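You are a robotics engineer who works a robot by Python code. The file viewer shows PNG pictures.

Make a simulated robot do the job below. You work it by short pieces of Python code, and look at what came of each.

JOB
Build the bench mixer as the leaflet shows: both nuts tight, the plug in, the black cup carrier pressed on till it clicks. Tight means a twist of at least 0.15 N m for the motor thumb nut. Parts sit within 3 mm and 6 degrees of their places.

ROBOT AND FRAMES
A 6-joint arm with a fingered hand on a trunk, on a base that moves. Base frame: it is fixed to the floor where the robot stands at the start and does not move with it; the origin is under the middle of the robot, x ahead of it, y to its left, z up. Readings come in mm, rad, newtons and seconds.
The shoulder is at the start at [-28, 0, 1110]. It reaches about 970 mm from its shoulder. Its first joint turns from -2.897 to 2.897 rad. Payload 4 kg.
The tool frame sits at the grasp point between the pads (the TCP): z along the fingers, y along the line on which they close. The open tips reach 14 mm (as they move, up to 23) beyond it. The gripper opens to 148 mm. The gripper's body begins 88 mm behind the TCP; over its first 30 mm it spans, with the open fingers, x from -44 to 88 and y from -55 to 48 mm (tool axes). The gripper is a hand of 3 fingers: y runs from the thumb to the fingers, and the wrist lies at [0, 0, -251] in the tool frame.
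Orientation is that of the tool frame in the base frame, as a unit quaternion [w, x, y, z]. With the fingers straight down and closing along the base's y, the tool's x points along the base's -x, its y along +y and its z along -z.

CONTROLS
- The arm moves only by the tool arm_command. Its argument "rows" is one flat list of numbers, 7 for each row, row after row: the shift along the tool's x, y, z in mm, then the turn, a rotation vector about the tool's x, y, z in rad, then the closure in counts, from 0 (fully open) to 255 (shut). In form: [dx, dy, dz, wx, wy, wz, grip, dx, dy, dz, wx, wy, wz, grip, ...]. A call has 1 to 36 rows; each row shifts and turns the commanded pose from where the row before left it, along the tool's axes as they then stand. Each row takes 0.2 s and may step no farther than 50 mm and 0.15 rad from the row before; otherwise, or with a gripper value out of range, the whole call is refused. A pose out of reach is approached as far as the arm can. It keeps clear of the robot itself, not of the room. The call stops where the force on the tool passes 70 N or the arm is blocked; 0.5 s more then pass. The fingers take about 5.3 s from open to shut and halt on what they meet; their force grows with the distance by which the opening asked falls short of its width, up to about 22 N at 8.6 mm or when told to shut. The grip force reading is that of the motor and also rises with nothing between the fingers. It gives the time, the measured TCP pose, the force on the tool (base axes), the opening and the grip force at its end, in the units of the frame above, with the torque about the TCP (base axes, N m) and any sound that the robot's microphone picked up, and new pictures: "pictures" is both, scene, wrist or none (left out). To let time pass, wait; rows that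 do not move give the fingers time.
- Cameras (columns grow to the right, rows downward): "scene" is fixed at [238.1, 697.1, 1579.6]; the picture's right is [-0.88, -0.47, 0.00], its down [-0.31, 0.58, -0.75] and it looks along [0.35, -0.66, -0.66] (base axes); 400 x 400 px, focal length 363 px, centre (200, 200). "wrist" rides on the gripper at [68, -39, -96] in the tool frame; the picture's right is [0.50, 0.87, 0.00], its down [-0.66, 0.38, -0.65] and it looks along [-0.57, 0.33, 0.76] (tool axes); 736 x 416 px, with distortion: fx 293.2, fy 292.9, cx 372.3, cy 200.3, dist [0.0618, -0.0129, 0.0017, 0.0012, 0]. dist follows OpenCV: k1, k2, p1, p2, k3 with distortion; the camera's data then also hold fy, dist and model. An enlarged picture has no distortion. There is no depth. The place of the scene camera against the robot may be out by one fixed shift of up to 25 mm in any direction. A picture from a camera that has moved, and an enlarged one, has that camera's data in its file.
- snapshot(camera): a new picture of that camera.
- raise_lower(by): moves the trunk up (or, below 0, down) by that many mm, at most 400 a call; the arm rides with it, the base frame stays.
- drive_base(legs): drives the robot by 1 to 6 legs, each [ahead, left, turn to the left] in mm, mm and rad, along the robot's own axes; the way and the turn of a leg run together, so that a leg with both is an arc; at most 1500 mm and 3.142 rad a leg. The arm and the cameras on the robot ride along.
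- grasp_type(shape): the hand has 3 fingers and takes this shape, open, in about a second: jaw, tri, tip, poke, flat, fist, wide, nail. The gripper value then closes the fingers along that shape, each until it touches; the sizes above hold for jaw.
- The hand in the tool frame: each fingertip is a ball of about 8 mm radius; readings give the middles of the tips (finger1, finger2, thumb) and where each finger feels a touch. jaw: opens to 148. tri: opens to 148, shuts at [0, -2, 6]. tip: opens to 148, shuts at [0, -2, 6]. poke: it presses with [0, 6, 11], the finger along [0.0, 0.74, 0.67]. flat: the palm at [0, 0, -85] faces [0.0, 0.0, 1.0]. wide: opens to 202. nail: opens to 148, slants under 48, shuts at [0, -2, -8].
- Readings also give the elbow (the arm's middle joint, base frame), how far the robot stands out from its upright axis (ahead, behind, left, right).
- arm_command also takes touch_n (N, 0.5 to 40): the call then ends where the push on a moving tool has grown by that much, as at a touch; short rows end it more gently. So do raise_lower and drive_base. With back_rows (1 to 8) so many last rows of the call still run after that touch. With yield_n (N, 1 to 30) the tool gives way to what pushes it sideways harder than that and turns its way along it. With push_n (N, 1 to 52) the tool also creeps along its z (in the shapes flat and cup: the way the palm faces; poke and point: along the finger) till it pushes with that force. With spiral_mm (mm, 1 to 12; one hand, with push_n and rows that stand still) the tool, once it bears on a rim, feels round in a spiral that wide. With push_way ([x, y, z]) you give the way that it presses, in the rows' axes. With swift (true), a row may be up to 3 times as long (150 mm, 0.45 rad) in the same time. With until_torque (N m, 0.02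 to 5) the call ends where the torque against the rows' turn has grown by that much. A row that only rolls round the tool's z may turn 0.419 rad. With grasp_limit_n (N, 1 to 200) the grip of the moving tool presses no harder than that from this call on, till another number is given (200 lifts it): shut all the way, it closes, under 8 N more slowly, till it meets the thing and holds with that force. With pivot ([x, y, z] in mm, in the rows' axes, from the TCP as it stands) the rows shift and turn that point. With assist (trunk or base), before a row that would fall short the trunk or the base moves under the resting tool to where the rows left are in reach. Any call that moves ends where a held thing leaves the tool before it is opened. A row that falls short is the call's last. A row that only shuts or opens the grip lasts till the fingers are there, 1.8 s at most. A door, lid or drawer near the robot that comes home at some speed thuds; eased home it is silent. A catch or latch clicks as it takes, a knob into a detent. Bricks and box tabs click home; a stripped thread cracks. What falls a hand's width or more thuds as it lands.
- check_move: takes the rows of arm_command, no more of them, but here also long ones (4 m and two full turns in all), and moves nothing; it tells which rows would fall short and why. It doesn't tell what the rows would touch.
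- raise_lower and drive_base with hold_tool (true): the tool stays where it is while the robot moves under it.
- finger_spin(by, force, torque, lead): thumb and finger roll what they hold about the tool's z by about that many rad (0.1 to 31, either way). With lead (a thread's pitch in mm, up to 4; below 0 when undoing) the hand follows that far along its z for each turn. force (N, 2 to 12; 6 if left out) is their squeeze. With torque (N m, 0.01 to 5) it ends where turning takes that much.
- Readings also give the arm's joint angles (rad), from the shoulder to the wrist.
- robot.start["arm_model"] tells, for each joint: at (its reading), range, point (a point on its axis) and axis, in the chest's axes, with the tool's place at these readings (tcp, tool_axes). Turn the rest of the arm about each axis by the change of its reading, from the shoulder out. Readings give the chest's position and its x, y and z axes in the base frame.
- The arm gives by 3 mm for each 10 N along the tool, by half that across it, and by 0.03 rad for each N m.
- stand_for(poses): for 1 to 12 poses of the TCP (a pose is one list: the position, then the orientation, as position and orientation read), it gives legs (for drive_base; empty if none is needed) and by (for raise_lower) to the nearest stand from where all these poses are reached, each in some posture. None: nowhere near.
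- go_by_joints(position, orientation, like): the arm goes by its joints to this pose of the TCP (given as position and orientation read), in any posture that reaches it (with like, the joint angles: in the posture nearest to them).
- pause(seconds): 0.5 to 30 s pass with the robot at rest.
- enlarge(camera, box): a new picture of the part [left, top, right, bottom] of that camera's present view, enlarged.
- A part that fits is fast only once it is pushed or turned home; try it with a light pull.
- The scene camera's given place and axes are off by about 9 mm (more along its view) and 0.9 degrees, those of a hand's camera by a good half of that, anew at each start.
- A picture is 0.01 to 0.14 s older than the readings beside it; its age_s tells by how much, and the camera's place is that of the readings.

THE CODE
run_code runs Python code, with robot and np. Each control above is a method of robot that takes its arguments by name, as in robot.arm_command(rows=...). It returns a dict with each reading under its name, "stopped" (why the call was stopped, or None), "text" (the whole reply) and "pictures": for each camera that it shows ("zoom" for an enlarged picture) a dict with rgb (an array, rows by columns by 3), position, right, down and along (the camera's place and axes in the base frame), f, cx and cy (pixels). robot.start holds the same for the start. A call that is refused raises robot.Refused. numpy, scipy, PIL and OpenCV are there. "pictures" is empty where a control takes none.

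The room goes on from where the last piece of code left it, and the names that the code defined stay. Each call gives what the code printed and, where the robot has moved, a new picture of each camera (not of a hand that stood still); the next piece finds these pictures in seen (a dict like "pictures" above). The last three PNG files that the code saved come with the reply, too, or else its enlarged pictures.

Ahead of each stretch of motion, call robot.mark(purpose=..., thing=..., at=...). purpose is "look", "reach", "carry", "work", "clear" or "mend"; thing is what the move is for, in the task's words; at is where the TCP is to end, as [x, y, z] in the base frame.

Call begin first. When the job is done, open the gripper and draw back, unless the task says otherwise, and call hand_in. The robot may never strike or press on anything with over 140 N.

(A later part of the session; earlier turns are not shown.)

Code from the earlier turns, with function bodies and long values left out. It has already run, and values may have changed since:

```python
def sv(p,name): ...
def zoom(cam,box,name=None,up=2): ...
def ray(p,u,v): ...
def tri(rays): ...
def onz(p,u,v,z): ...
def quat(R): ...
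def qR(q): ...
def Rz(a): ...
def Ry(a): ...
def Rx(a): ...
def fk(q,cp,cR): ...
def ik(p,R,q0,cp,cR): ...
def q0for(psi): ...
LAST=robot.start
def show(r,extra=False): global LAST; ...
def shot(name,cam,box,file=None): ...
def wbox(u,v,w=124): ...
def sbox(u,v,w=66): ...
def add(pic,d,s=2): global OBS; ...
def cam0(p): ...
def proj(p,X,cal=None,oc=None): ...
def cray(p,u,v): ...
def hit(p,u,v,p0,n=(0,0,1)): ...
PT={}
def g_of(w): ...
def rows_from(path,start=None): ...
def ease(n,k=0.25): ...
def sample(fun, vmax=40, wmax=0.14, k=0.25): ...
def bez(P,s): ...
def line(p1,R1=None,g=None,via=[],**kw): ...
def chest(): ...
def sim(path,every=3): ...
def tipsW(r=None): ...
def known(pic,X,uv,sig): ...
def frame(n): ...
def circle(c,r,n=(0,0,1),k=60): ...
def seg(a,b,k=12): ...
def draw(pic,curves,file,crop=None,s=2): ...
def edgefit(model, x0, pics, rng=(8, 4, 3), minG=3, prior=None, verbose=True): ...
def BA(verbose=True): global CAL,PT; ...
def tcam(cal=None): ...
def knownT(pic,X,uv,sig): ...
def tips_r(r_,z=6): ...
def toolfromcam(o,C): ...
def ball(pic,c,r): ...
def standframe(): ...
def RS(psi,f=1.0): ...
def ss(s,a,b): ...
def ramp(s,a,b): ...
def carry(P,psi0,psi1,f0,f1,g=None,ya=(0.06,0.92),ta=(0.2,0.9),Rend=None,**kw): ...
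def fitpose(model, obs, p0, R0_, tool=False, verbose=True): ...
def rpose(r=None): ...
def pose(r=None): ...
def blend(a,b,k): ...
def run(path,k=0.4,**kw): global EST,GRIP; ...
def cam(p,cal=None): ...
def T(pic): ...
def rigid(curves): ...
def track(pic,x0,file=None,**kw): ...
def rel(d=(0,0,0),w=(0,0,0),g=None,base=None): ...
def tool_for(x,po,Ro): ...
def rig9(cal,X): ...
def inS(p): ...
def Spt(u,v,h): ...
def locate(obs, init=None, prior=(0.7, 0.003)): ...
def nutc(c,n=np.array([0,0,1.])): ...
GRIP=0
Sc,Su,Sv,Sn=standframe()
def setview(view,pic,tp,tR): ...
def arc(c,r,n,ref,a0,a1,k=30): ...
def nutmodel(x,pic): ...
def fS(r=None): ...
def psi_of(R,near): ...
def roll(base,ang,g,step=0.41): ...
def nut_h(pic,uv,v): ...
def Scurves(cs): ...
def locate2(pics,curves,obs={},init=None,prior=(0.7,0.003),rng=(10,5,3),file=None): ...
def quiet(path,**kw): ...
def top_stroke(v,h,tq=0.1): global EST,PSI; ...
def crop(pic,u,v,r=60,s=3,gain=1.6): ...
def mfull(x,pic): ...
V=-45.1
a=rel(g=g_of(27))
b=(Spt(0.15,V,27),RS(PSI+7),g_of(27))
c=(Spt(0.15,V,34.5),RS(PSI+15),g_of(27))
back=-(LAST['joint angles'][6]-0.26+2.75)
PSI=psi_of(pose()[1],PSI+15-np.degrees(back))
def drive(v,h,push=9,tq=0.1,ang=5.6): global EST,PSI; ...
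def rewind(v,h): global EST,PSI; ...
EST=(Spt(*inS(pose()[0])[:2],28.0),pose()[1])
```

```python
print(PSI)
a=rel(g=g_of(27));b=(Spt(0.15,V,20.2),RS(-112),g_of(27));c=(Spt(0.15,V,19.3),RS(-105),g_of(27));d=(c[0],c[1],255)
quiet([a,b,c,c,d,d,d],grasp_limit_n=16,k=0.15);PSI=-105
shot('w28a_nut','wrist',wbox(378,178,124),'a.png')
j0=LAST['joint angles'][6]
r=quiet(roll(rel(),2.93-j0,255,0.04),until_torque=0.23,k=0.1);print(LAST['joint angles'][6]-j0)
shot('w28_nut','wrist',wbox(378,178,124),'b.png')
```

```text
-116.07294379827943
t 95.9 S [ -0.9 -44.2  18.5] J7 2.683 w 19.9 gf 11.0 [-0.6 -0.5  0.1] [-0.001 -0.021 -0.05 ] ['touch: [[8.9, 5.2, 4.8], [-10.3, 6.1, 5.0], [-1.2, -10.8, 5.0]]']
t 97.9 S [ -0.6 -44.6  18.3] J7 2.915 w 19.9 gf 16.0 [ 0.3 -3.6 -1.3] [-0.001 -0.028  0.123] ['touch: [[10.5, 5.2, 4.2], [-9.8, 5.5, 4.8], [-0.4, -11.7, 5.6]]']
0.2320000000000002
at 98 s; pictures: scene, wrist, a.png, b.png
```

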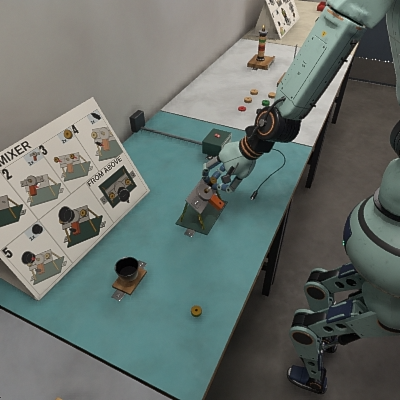

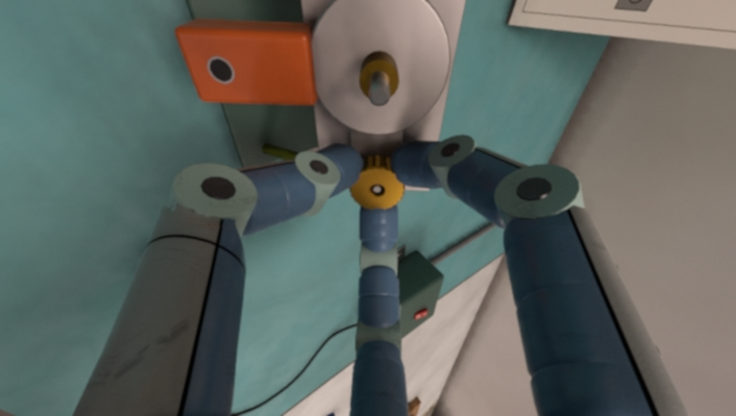

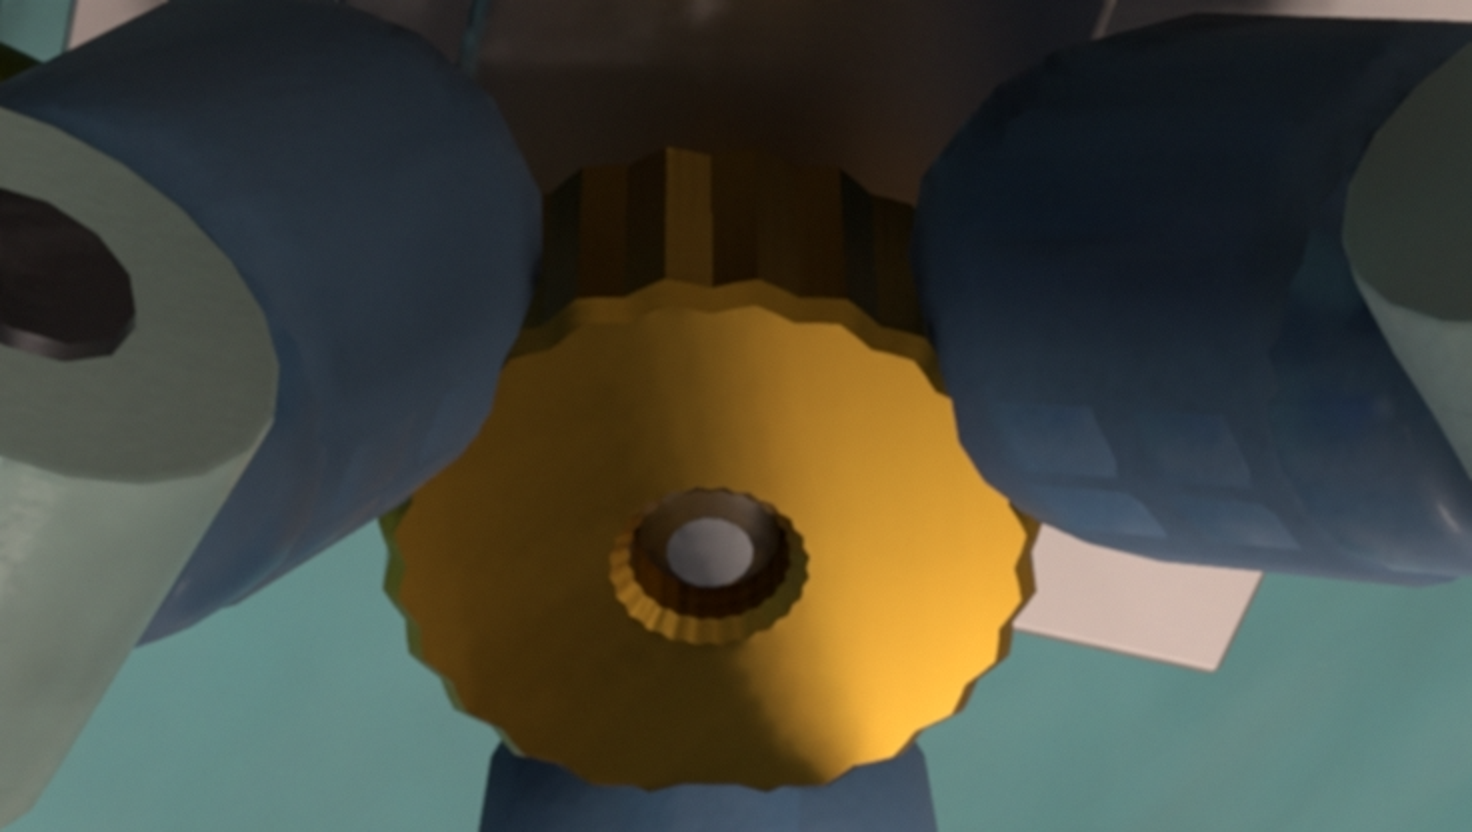

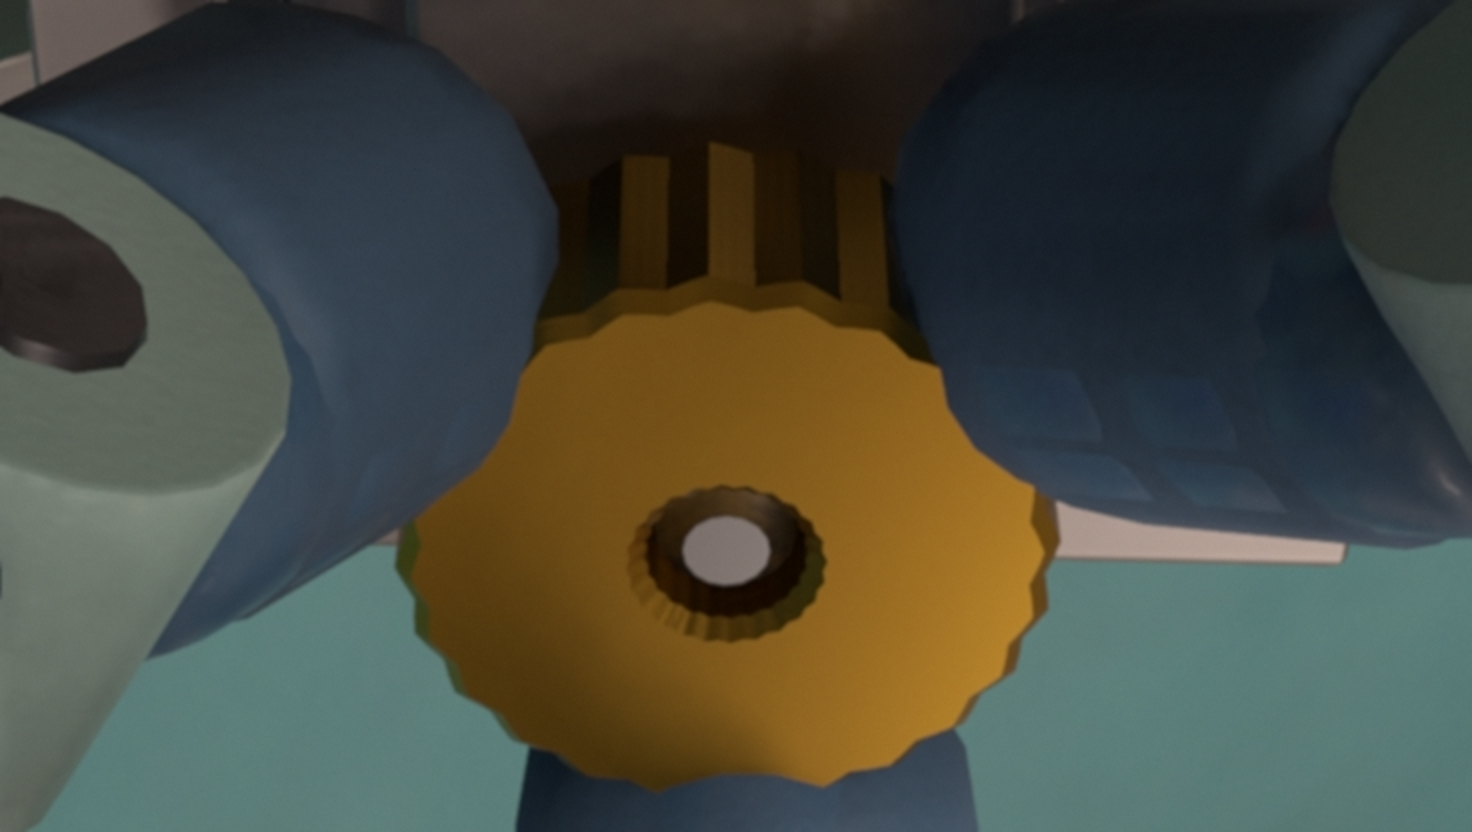

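```python
PSI=psi_of(pose()[1],-119)
a=(Spt(0.15,V,19.3),RS(-110),g_of(28));a2=a
b=(Spt(0.15,V,27),RS(-106),g_of(28));c=(Spt(0.15,V,32),RS(-100),g_of(28))
b=(b[0],b[1],g_of(24));c=(c[0],c[1],g_of(20))
path=[a,a2,b,c]+roll(c,-np.radians(116),g_of(20))
path[-1]=(path[-1][0],path[-1][1],g_of(28))
path+=[(Spt(0.15,V,h),RS(16),g_of(28)) for h in [30,24,19.8]]
quiet(path,k=0.15);PSI=16
shot('w29a_nut','wrist',wbox(378,178,124),'a.png')
```

```text
t 100.6 S [ -0.2 -44.8  18.7] J7 0.552 w 27.6 gf 0.1 [0.  0.4 0.3] [-0.034  0.009  0.013] []
at 101 s; pictures: scene, wrist, a.png
```

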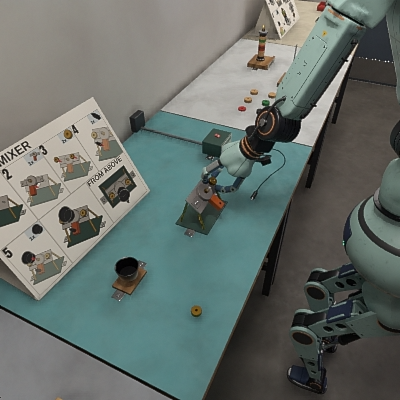

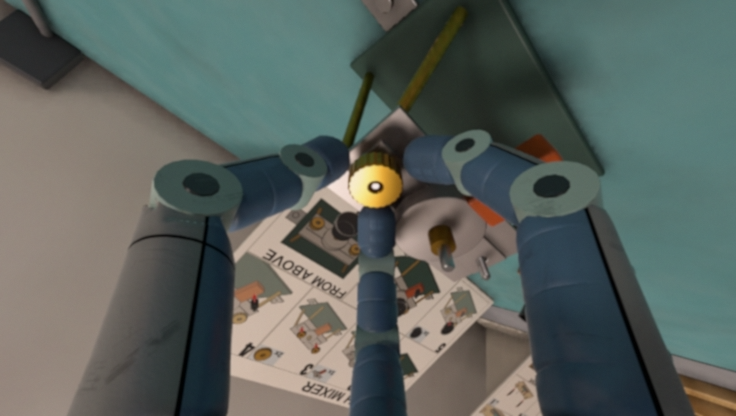

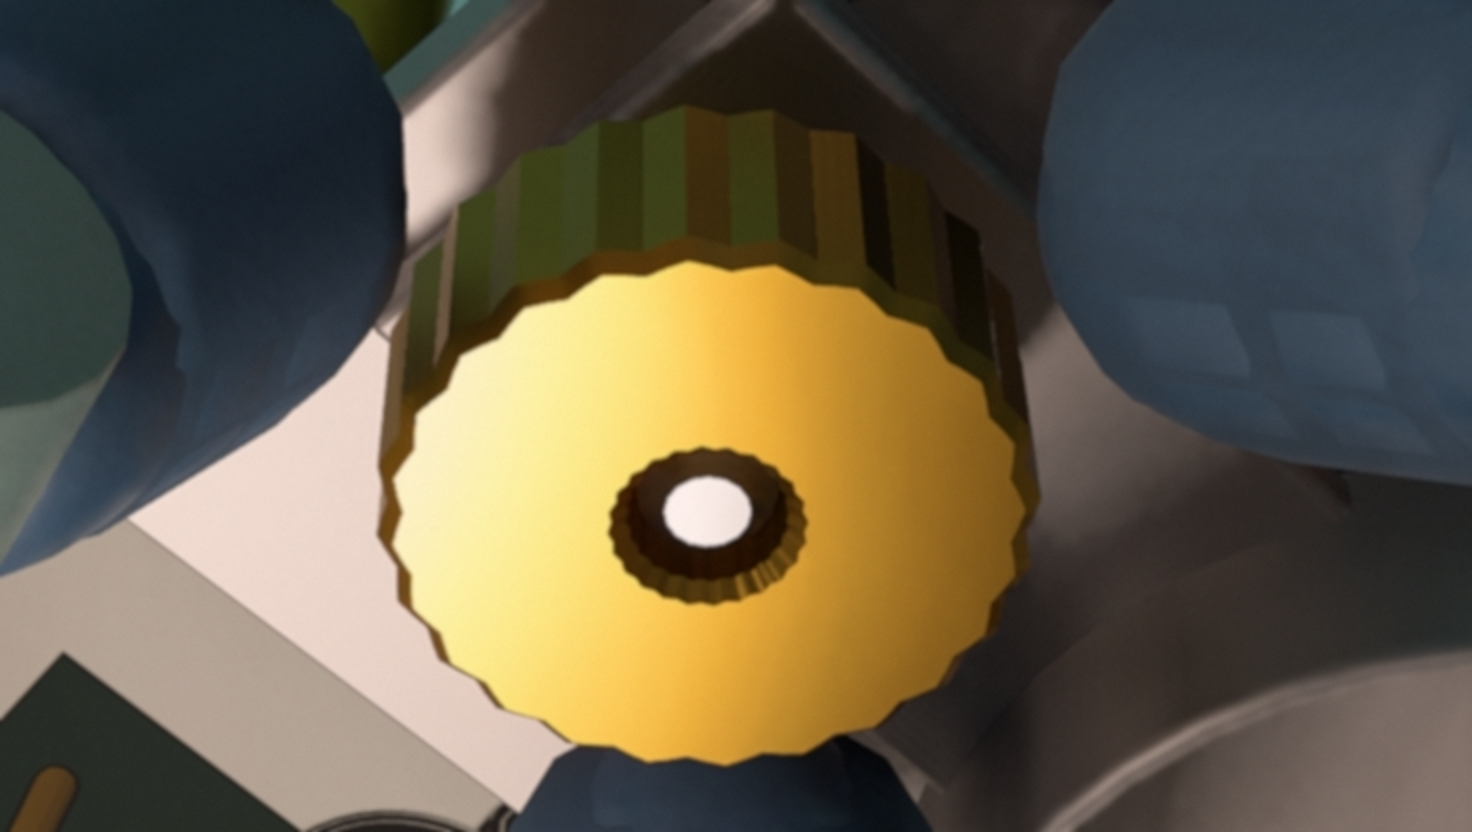

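```python
a=rel([0,-0.2,0.7],g=255)
quiet([a,a,a,a],grasp_limit_n=18,k=0.1)
shot('w29b_nut','wrist',wbox(378,178,124),'a.png')
j0=LAST['joint angles'][6]
r=quiet(roll(rel(),0.62,255,0.052),until_torque=0.24,k=0.1);print(LAST['joint angles'][6]-j0,r['fingertips'])
shot('w29_nut','wrist',wbox(378,178,124),'b.png')
```

```text
t 102.1 S [ -0.1 -45.2  18.5] J7 0.56 w 19.9 gf 17.9 [ 0.2 -1.6 -0.2] [ 0.022 -0.001 -0.082] ['touch: [[9.5, 5.4, 4.4], [-9.7, 5.9, 5.4], [-0.8, -12.7, 4.3]]']
t 106.5 S [ -0.6 -45.1  18.5] J7 1.152 w 18.9 gf 17.9 [-0.3 -1.  -0.5] [-0.003 -0.036  0.195] ['touch: [[9.7, 5.6, 5.4], [-9.9, 4.9, 5.6], [-0.2, -12.5, 4.8]]']
0.5919999999999999 [[13.2, 6.5, 5.2], [-14.4, 8.0, 4.5], [0.0, -16.8, 4.4]]
at 107 s; pictures: scene, wrist, a.png, b.png
```

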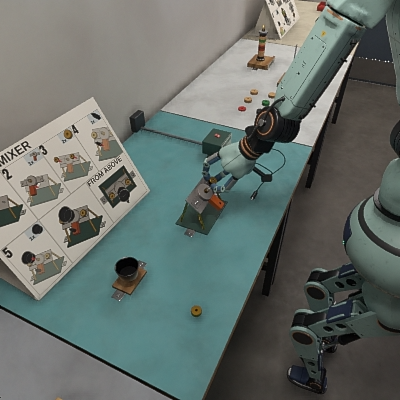

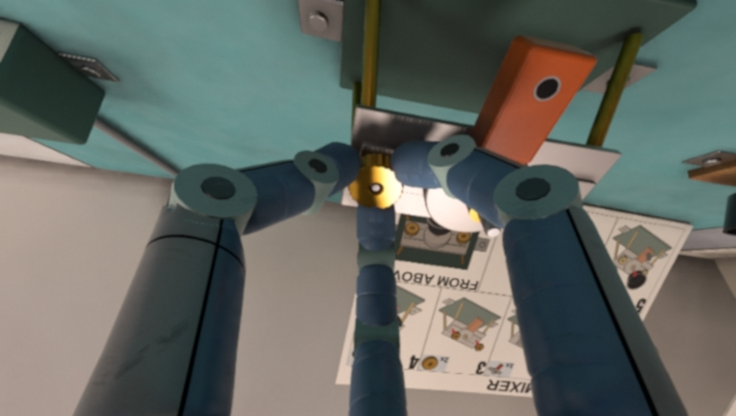

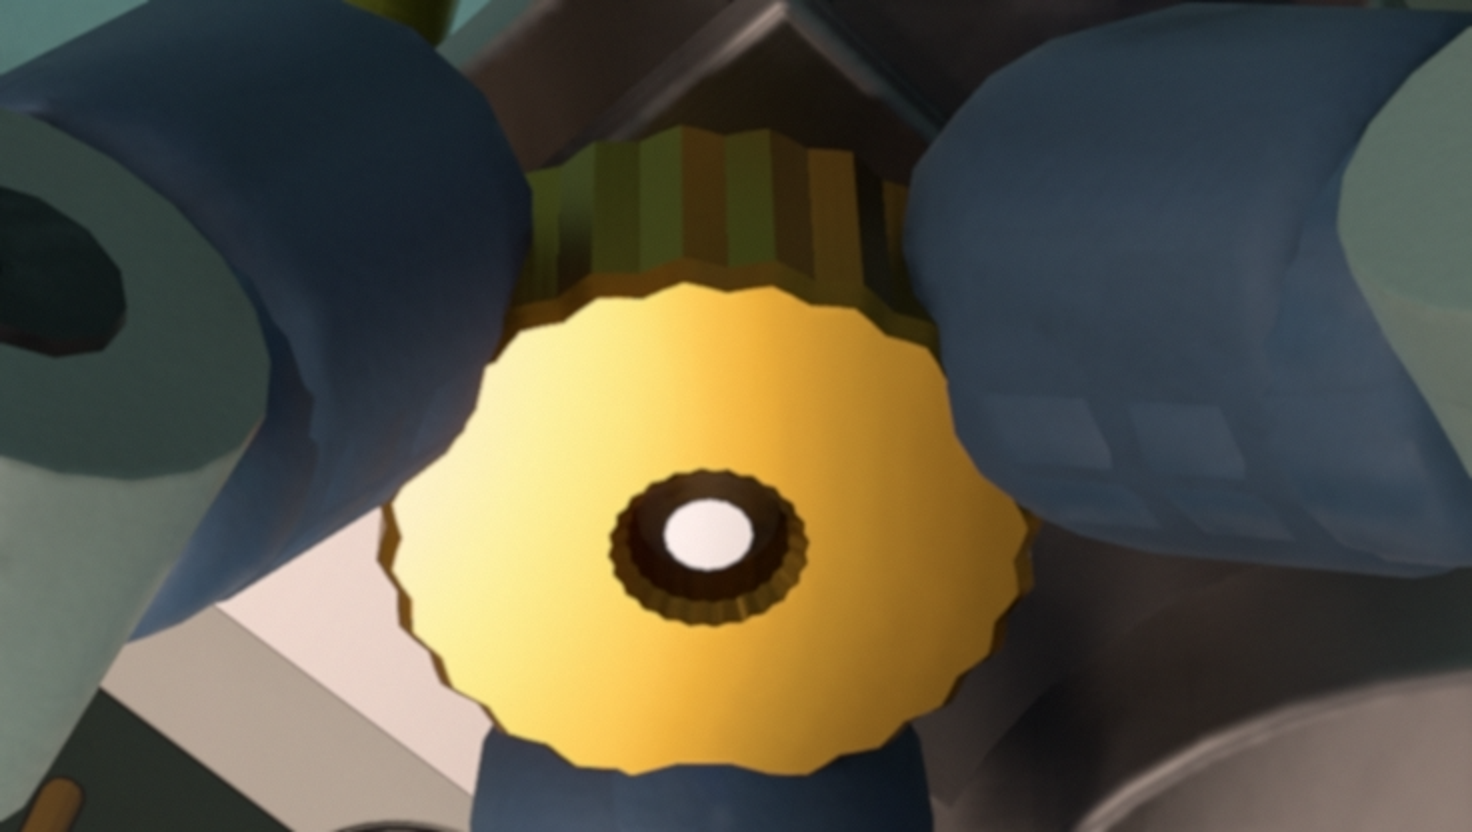

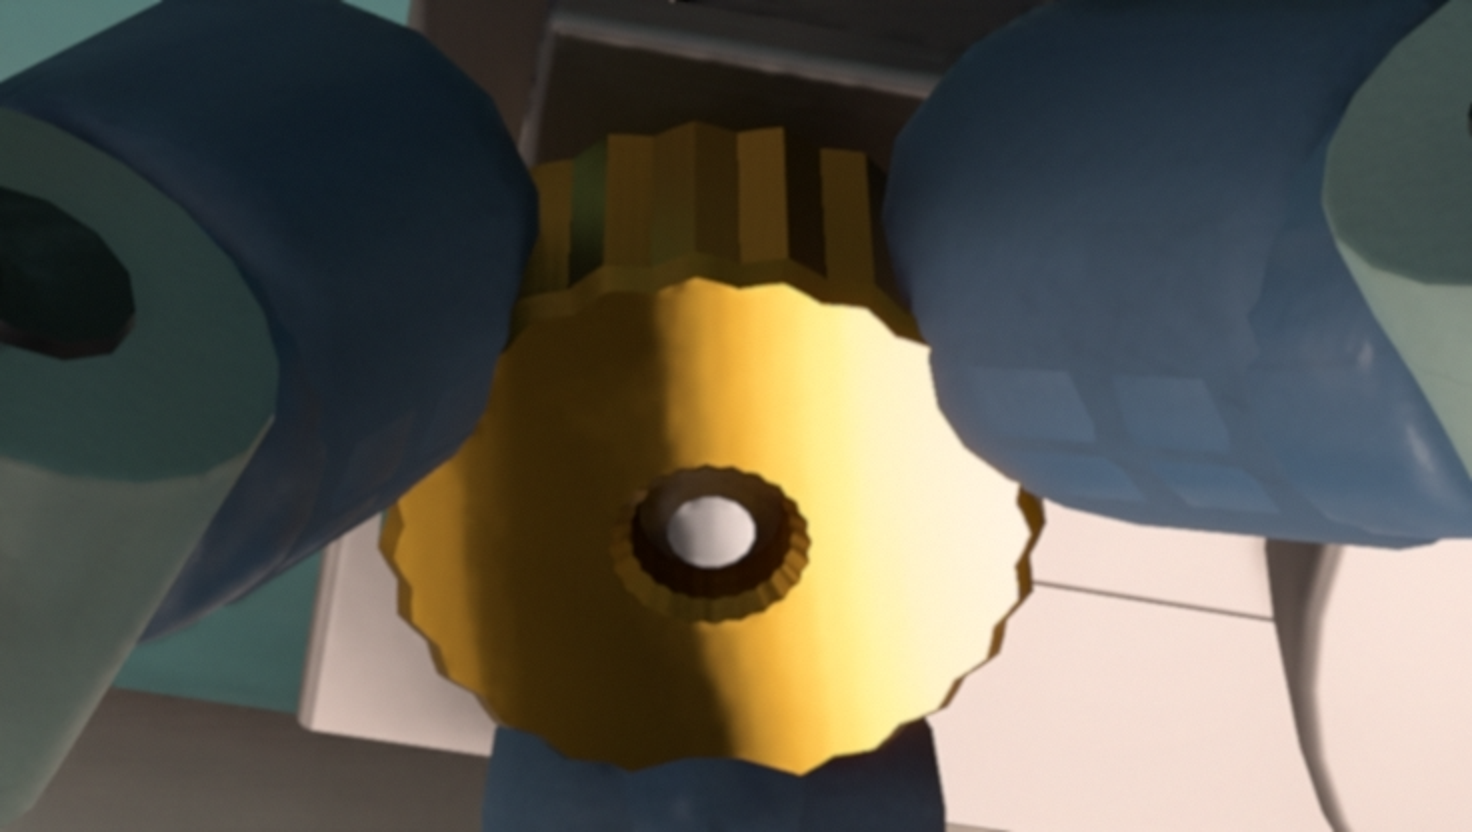

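```python
s=robot.snapshot(camera='scene');print(s.keys(),s['text'])
j0=LAST['joint angles'][6]
r=quiet(roll(rel(),0.1,255,0.035),until_torque=0.07,k=0.1);print(LAST['joint angles'][6]-j0,r['fingertips'])
shot('w30_nut','wrist',wbox(378,178,124),'b.png');shot('s30_nut','scene',sbox(208,180),'c.png')
```

```text
dict_keys(['stopped', 'text', 'taken', 'pictures']) taken
t 107.4 S [ -0.5 -45.3  18.4] J7 1.265 w 18.9 gf 18.2 [-0.2  0.7  0.1] [-0.019  0.004  0.232] ['touch: [[9.4, 5.7, 5.0], [-10.0, 4.7, 4.9], [0.8, -11.2, 4.4]]']
0.11299999999999999 [[14.3, 8.0, 4.8], [-14.4, 8.0, 4.5], [0.0, -16.8, 4.4]]
at 107 s; pictures: scene, wrist, b.png, c.png
```

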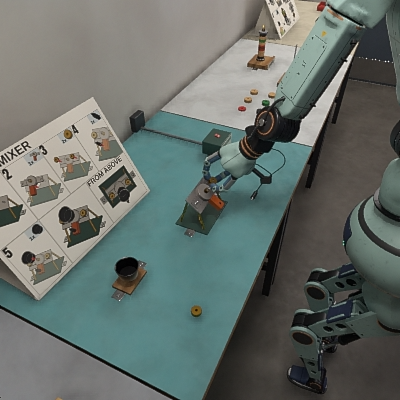

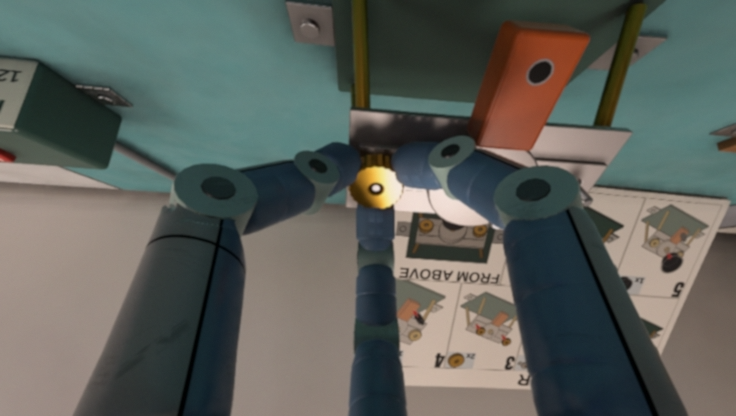

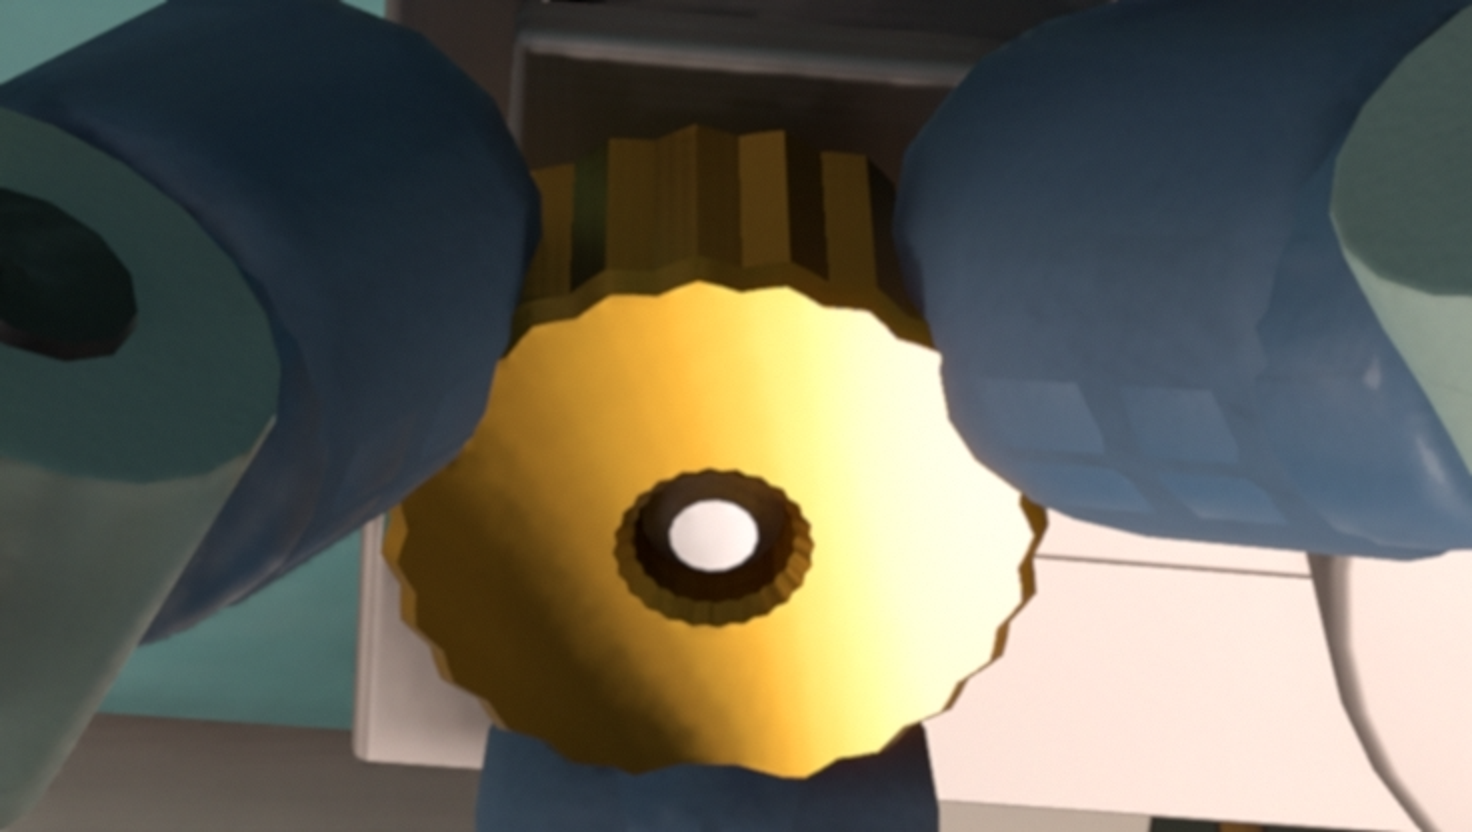

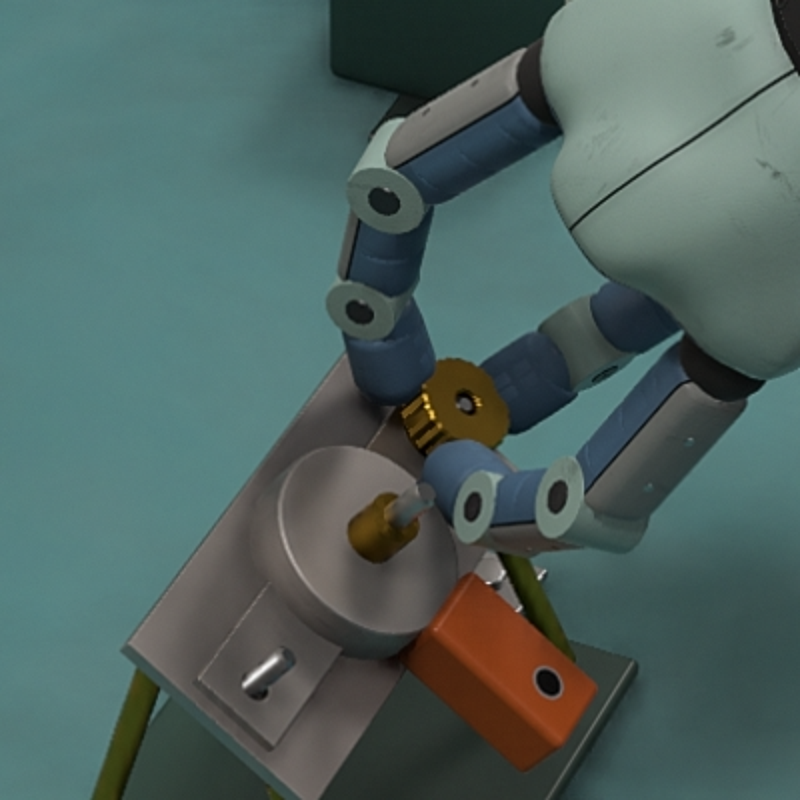

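```python
PSI=psi_of(pose()[1],-24);print(PSI)
robot.mark(purpose='clear',thing='right thumb nut',at=list(map(float,Spt(0,V,35))))
a=rel(w=[0,0,-0.12],g=g_of(27))
quiet([a,a],k=0.15);PSI=psi_of(pose()[1],-18)
N2=PT['nut2'].copy();tgt=N2+[0,0,4.2]
p0,Ra=pose()
path=carry([p0+140*Sn,tgt+[0,0,190],tgt],PSI,88,1,0,g=lambda s:g_of(27) if s<0.1 else g_of(40),ya=(0.08,0.9),ta=(0.15,0.85),vmax=30,wmax=0.13,k=0.2)
print(len(path));sim(path,2);print([inS(p).round(0).tolist() for p,_,_ in path[:12]]);print(robot.check_move(rows=rows_from(path))['text'])
```

```text
-25.100763189988747
t 108.2 S [ -0.4 -45.3  18.8] J7 1.166 w 24.6 gf 0.0 [ 0.3 -0.1  0.5] [-0.019 -0.001 -0.026] []
24
0 [564.   7. 956.] [-0.46  0.17  0.    2.4  -2.03  0.33  1.12] 0.0 0.17 0.05
2 [545.  16. 981.] [-0.51  0.08  0.    2.43 -1.78  0.34  0.9 ] 0.0 0.14 0.16
4 [ 519.   51. 1010.] [-0.66  0.01  0.    2.4  -1.35  0.42  0.4 ] 0.0 0.17 0.3
6 [ 503.   88. 1023.] [-0.76  0.02  0.    2.3  -1.    0.51 -0.11] 0.0 0.26 0.24
8 [ 491.  122. 1028.] [-0.82  0.06  0.    2.19 -0.77  0.6  -0.52] 0.0 0.37 0.2
10 [ 482.  156. 1029.] [-0.86  0.12  0.    2.08 -0.59  0.68 -0.89] 0.0 0.48 0.18
12 [ 475.  189. 1025.] [-0.89  0.2   0.    1.96 -0.44  0.76 -1.21] 0.0 0.6 0.16
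14 [ 468.  224. 1016.] [-0.91  0.29  0.    1.84 -0.32  0.84 -1.52] 0.0 0.73 0.15
16 [462. 260. 999.] [-0.93  0.4   0.    1.71 -0.22  0.9  -1.8 ] 0.0 0.86 0.14
18 [455. 301. 965.] [-0.95  0.54  0.    1.58 -0.15  0.94 -2.04] 0.0 0.96 0.11
20 [452. 326. 917.] [-0.97  0.66  0.    1.53 -0.16  0.88 -2.08] 0.0 0.93 0.05
22 [452. 331. 885.] [-0.97  0.72  0.    1.52 -0.16  0.83 -2.07] 0.0 0.94 0.02
23 [452. 331. 878.] [-0.97  0.73  0.    1.52 -0.17  0.81 -2.06] 0.0 0.94 0.01
[[-0.0, -45.0, 26.0], [0.0, -43.0, 39.0], [0.0, -36.0, 57.0], [2.0, -21.0, 78.0], [4.0, -0.0, 96.0], [6.0, 19.0, 108.0], [8.0, 37.0, 115.0], [11.0, 55.0, 121.0], [14.0, 72.0, 125.0], [17.0, 89.0, 128.0], [20.0, 106.0, 130.0], [24.0, 123.0, 131.0]]
every row is in reach
fingertips at the last pose, as now bent (base frame): [[442.0, 314.0, 871.0], [443.0, 348.0, 871.0], [471.0, 331.0, 871.0]]
at 108 s; pictures: scene, wrist
```

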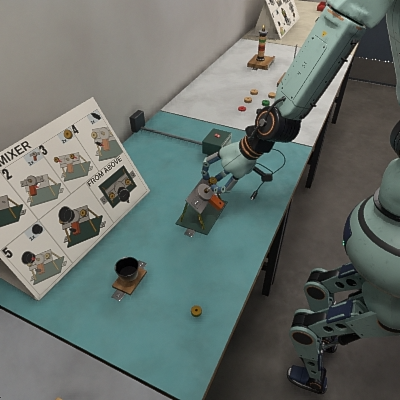

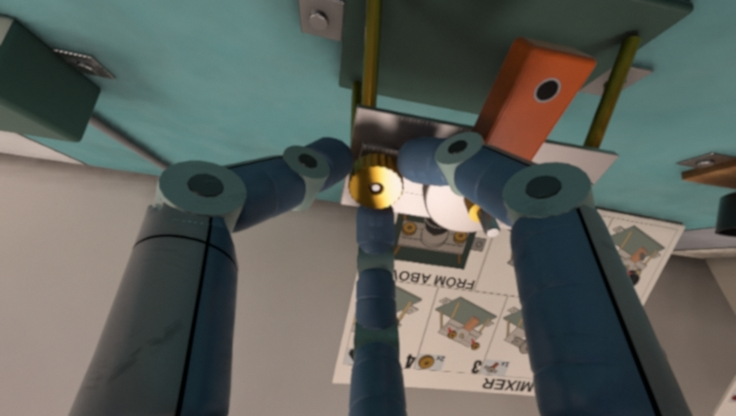

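```python
robot.mark(purpose='reach',thing='left thumb nut',at=list(map(float,tgt)))
r=run(path)
shot('w31_nut','wrist',wbox(376,160,260),'a.png');shot('s31_nut','scene',sbox(196,305),'b.png')
```

```text
time_s: 113.5
position: [451.2, 331.1, 877.0]
orientation: [0.001, -0.705, 0.709, -0.001]
wrist_force: [-0.3, -0.6, 0.4]
torque: [-0.01, -0.01, -0.01]
gripper_width: 40.8
grasp_force: 0.0
fingertips: [[24.5, 13.8, 6.5], [-24.5, 14.2, 6.0], [0.9, -27.3, 5.1]]
joint angles: [-0.97, 0.731, 0.0, 1.522, -0.169, 0.81, -2.054]
joints allow a turn about the tool's z of: [5.061, -0.873]
stopped: None
err [-0.4  0.1 -0.8] [-0.  -2.8 -3. ]
at 113 s; pictures: scene, wrist, a.png, b.png
```

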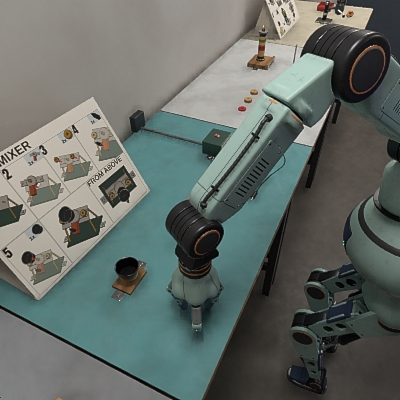

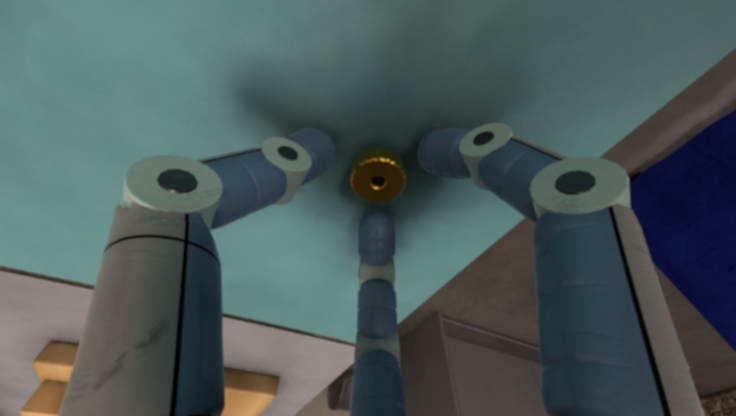

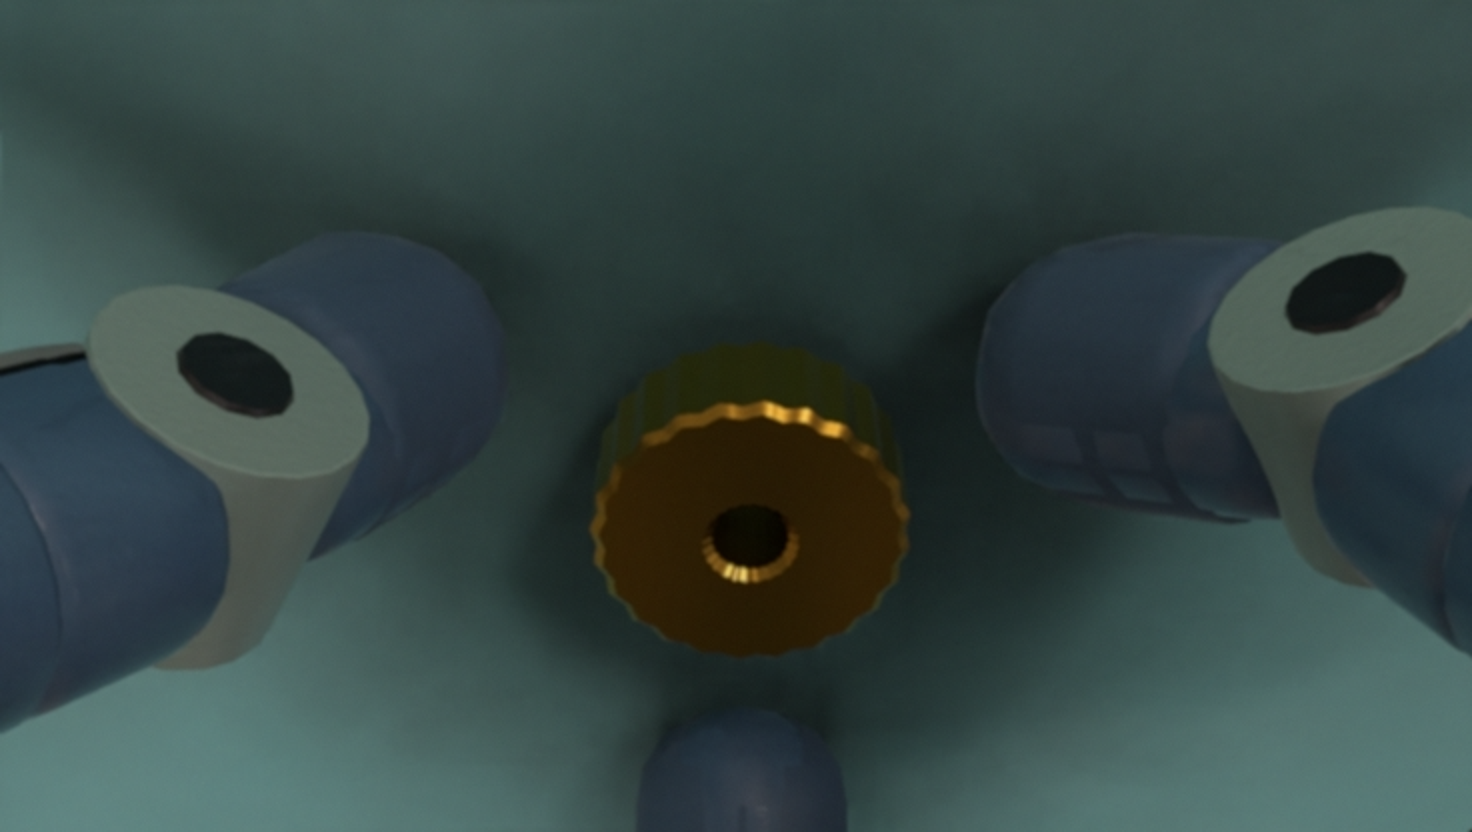

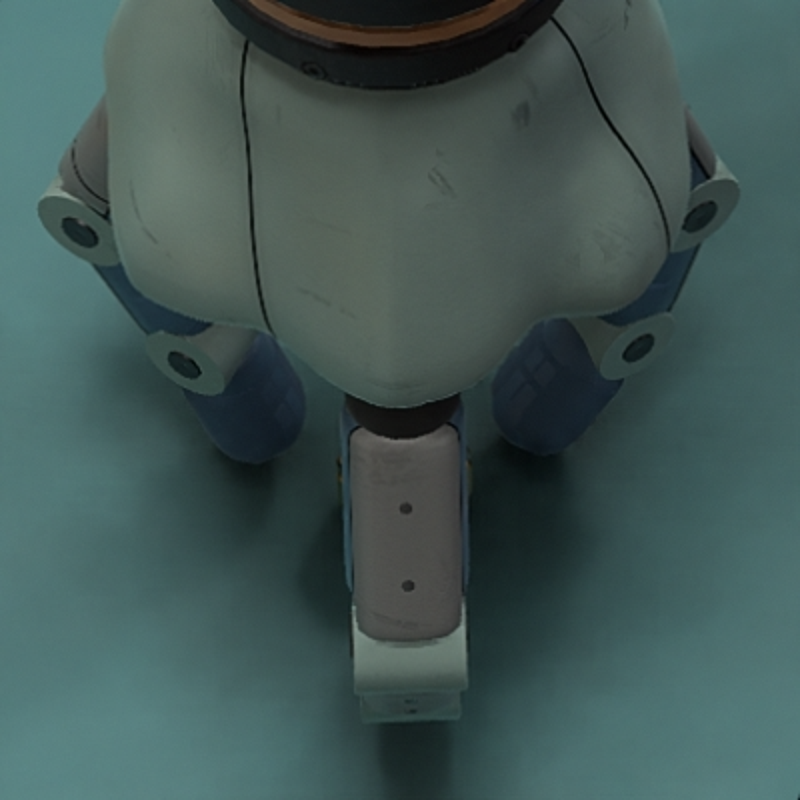

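```python
zt=pose()[0][2]-N2[2]
c=hit(T('w31_nut'),750/2,543/2,zt);print(zt,c)
a=rel([c[0],c[1]+0.3,zt-2.5],g=GRIP);b=rel(g=255,base=a)
r=quiet([a,b,b,b],grasp_limit_n=8,k=0.2)
shot('w32_nut','wrist',wbox(376,160,260),'c.png')
print(r['touch'])
assert r['grasp_force']>7 and all(t is not None and len(t)==3 and t[2]<7.5 for t in r['touch'])
p0,Ra=pose();V=45.1
pre=Spt(0.15,V,51)
path=carry([p0+[0,0,150],pre+95*Sn,pre],88,194,0,1,ta=(0.1,0.8),ya=(0.15,0.95),vmax=27,wmax=0.13,k=0.22)
print(len(path));sim(path,2);t=robot.check_move(rows=rows_from(path))['text'];print(t)
assert t.startswith('every row')
robot.mark(purpose='carry',thing='left thumb nut',at=list(map(float,Spt(0.15,V,20.5))))
r=quiet(path);PSI=194
shot('w33_nut','wrist',wbox(376,140,260),'a.png');shot('s33_nut','scene',sbox(203,192),'b.png');shot('w33_all','wrist',wbox(376,150,520))
```

```text
3.8974372388162237 [ 1.889 -0.04   3.897]
t 115.4 S [130.4 279.8  20.5] J7 -2.054 w 19.1 gf 7.9 [ 0.   0.  -0.1] [-0.009  0.03  -0.006] ['touch: [[10.0, 7.0, 4.5], [-12.0, 4.9, 5.2], [1.1, -10.4, 6.1]]']
[[10.0, 7.0, 4.5], [-12.0, 4.9, 5.2], [1.1, -10.4, 6.1]]
23
0 [451. 329. 882.] [-0.97  0.72  0.    1.53 -0.17  0.82 -2.06] 0.0 0.94 0.01
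2 [452. 324. 911.] [-0.97  0.67  0.    1.54 -0.16  0.86 -2.07] 0.0 0.93 0.03
4 [456. 303. 954.] [-0.96  0.55  0.    1.6  -0.2   0.89 -2.09] 0.0 0.92 0.07
6 [463. 270. 985.] [-0.96  0.42  0.    1.75 -0.34  0.82 -2.2 ] 0.0 0.8 0.07
8 [ 470.  242. 1000.] [-0.97  0.33  0.    1.86 -0.49  0.76 -2.32] 0.0 0.68 0.08
10 [ 477.  217. 1010.] [-0.96  0.26  0.    1.97 -0.65  0.71 -2.42] 0.0 0.58 0.08
12 [ 484.  193. 1015.] [-0.95  0.2   0.    2.07 -0.82  0.66 -2.52] 0.0 0.48 0.09
14 [ 492.  169. 1018.] [-0.93  0.16  0.    2.15 -1.    0.62 -2.62] 0.0 0.38 0.09
16 [ 502.  145. 1016.] [-0.9   0.13  0.    2.23 -1.17  0.59 -2.72] 0.0 0.28 0.09
18 [ 516.  120. 1009.] [-0.83  0.12  0.    2.28 -1.32  0.54 -2.88] 0.0 0.12 0.09
19 [ 525.  108. 1001.] [-0.78  0.13  0.    2.3  -1.38  0.51 -2.96] 0.0 0.05 0.08
20 [535. 100. 990.] [-0.74  0.16  0.    2.3  -1.45  0.48 -2.96] 0.0 0.04 0.07
22 [547.  97. 976.] [-0.71  0.2   0.    2.29 -1.54  0.46 -2.89] 0.0 0.11 0.03
every row is in reach
fingertips at the last pose, as now bent (base frame): [[564.0, 93.0, 982.0], [540.0, 86.0, 965.0], [547.0, 113.0, 969.0]]
t 120.4 S [-0.9 47.  49.4] J7 -2.894 w 19.1 gf 7.6 [ 0.9 -0.8  0.2] [-0.037  0.019 -0.002] ['touch: [[9.9, 5.9, 4.7], [-10.5, 5.2, 5.0], [0.6, -11.0, 6.8]]']
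at 120 s; pictures: scene, wrist, c.png, a.png, b.png
```

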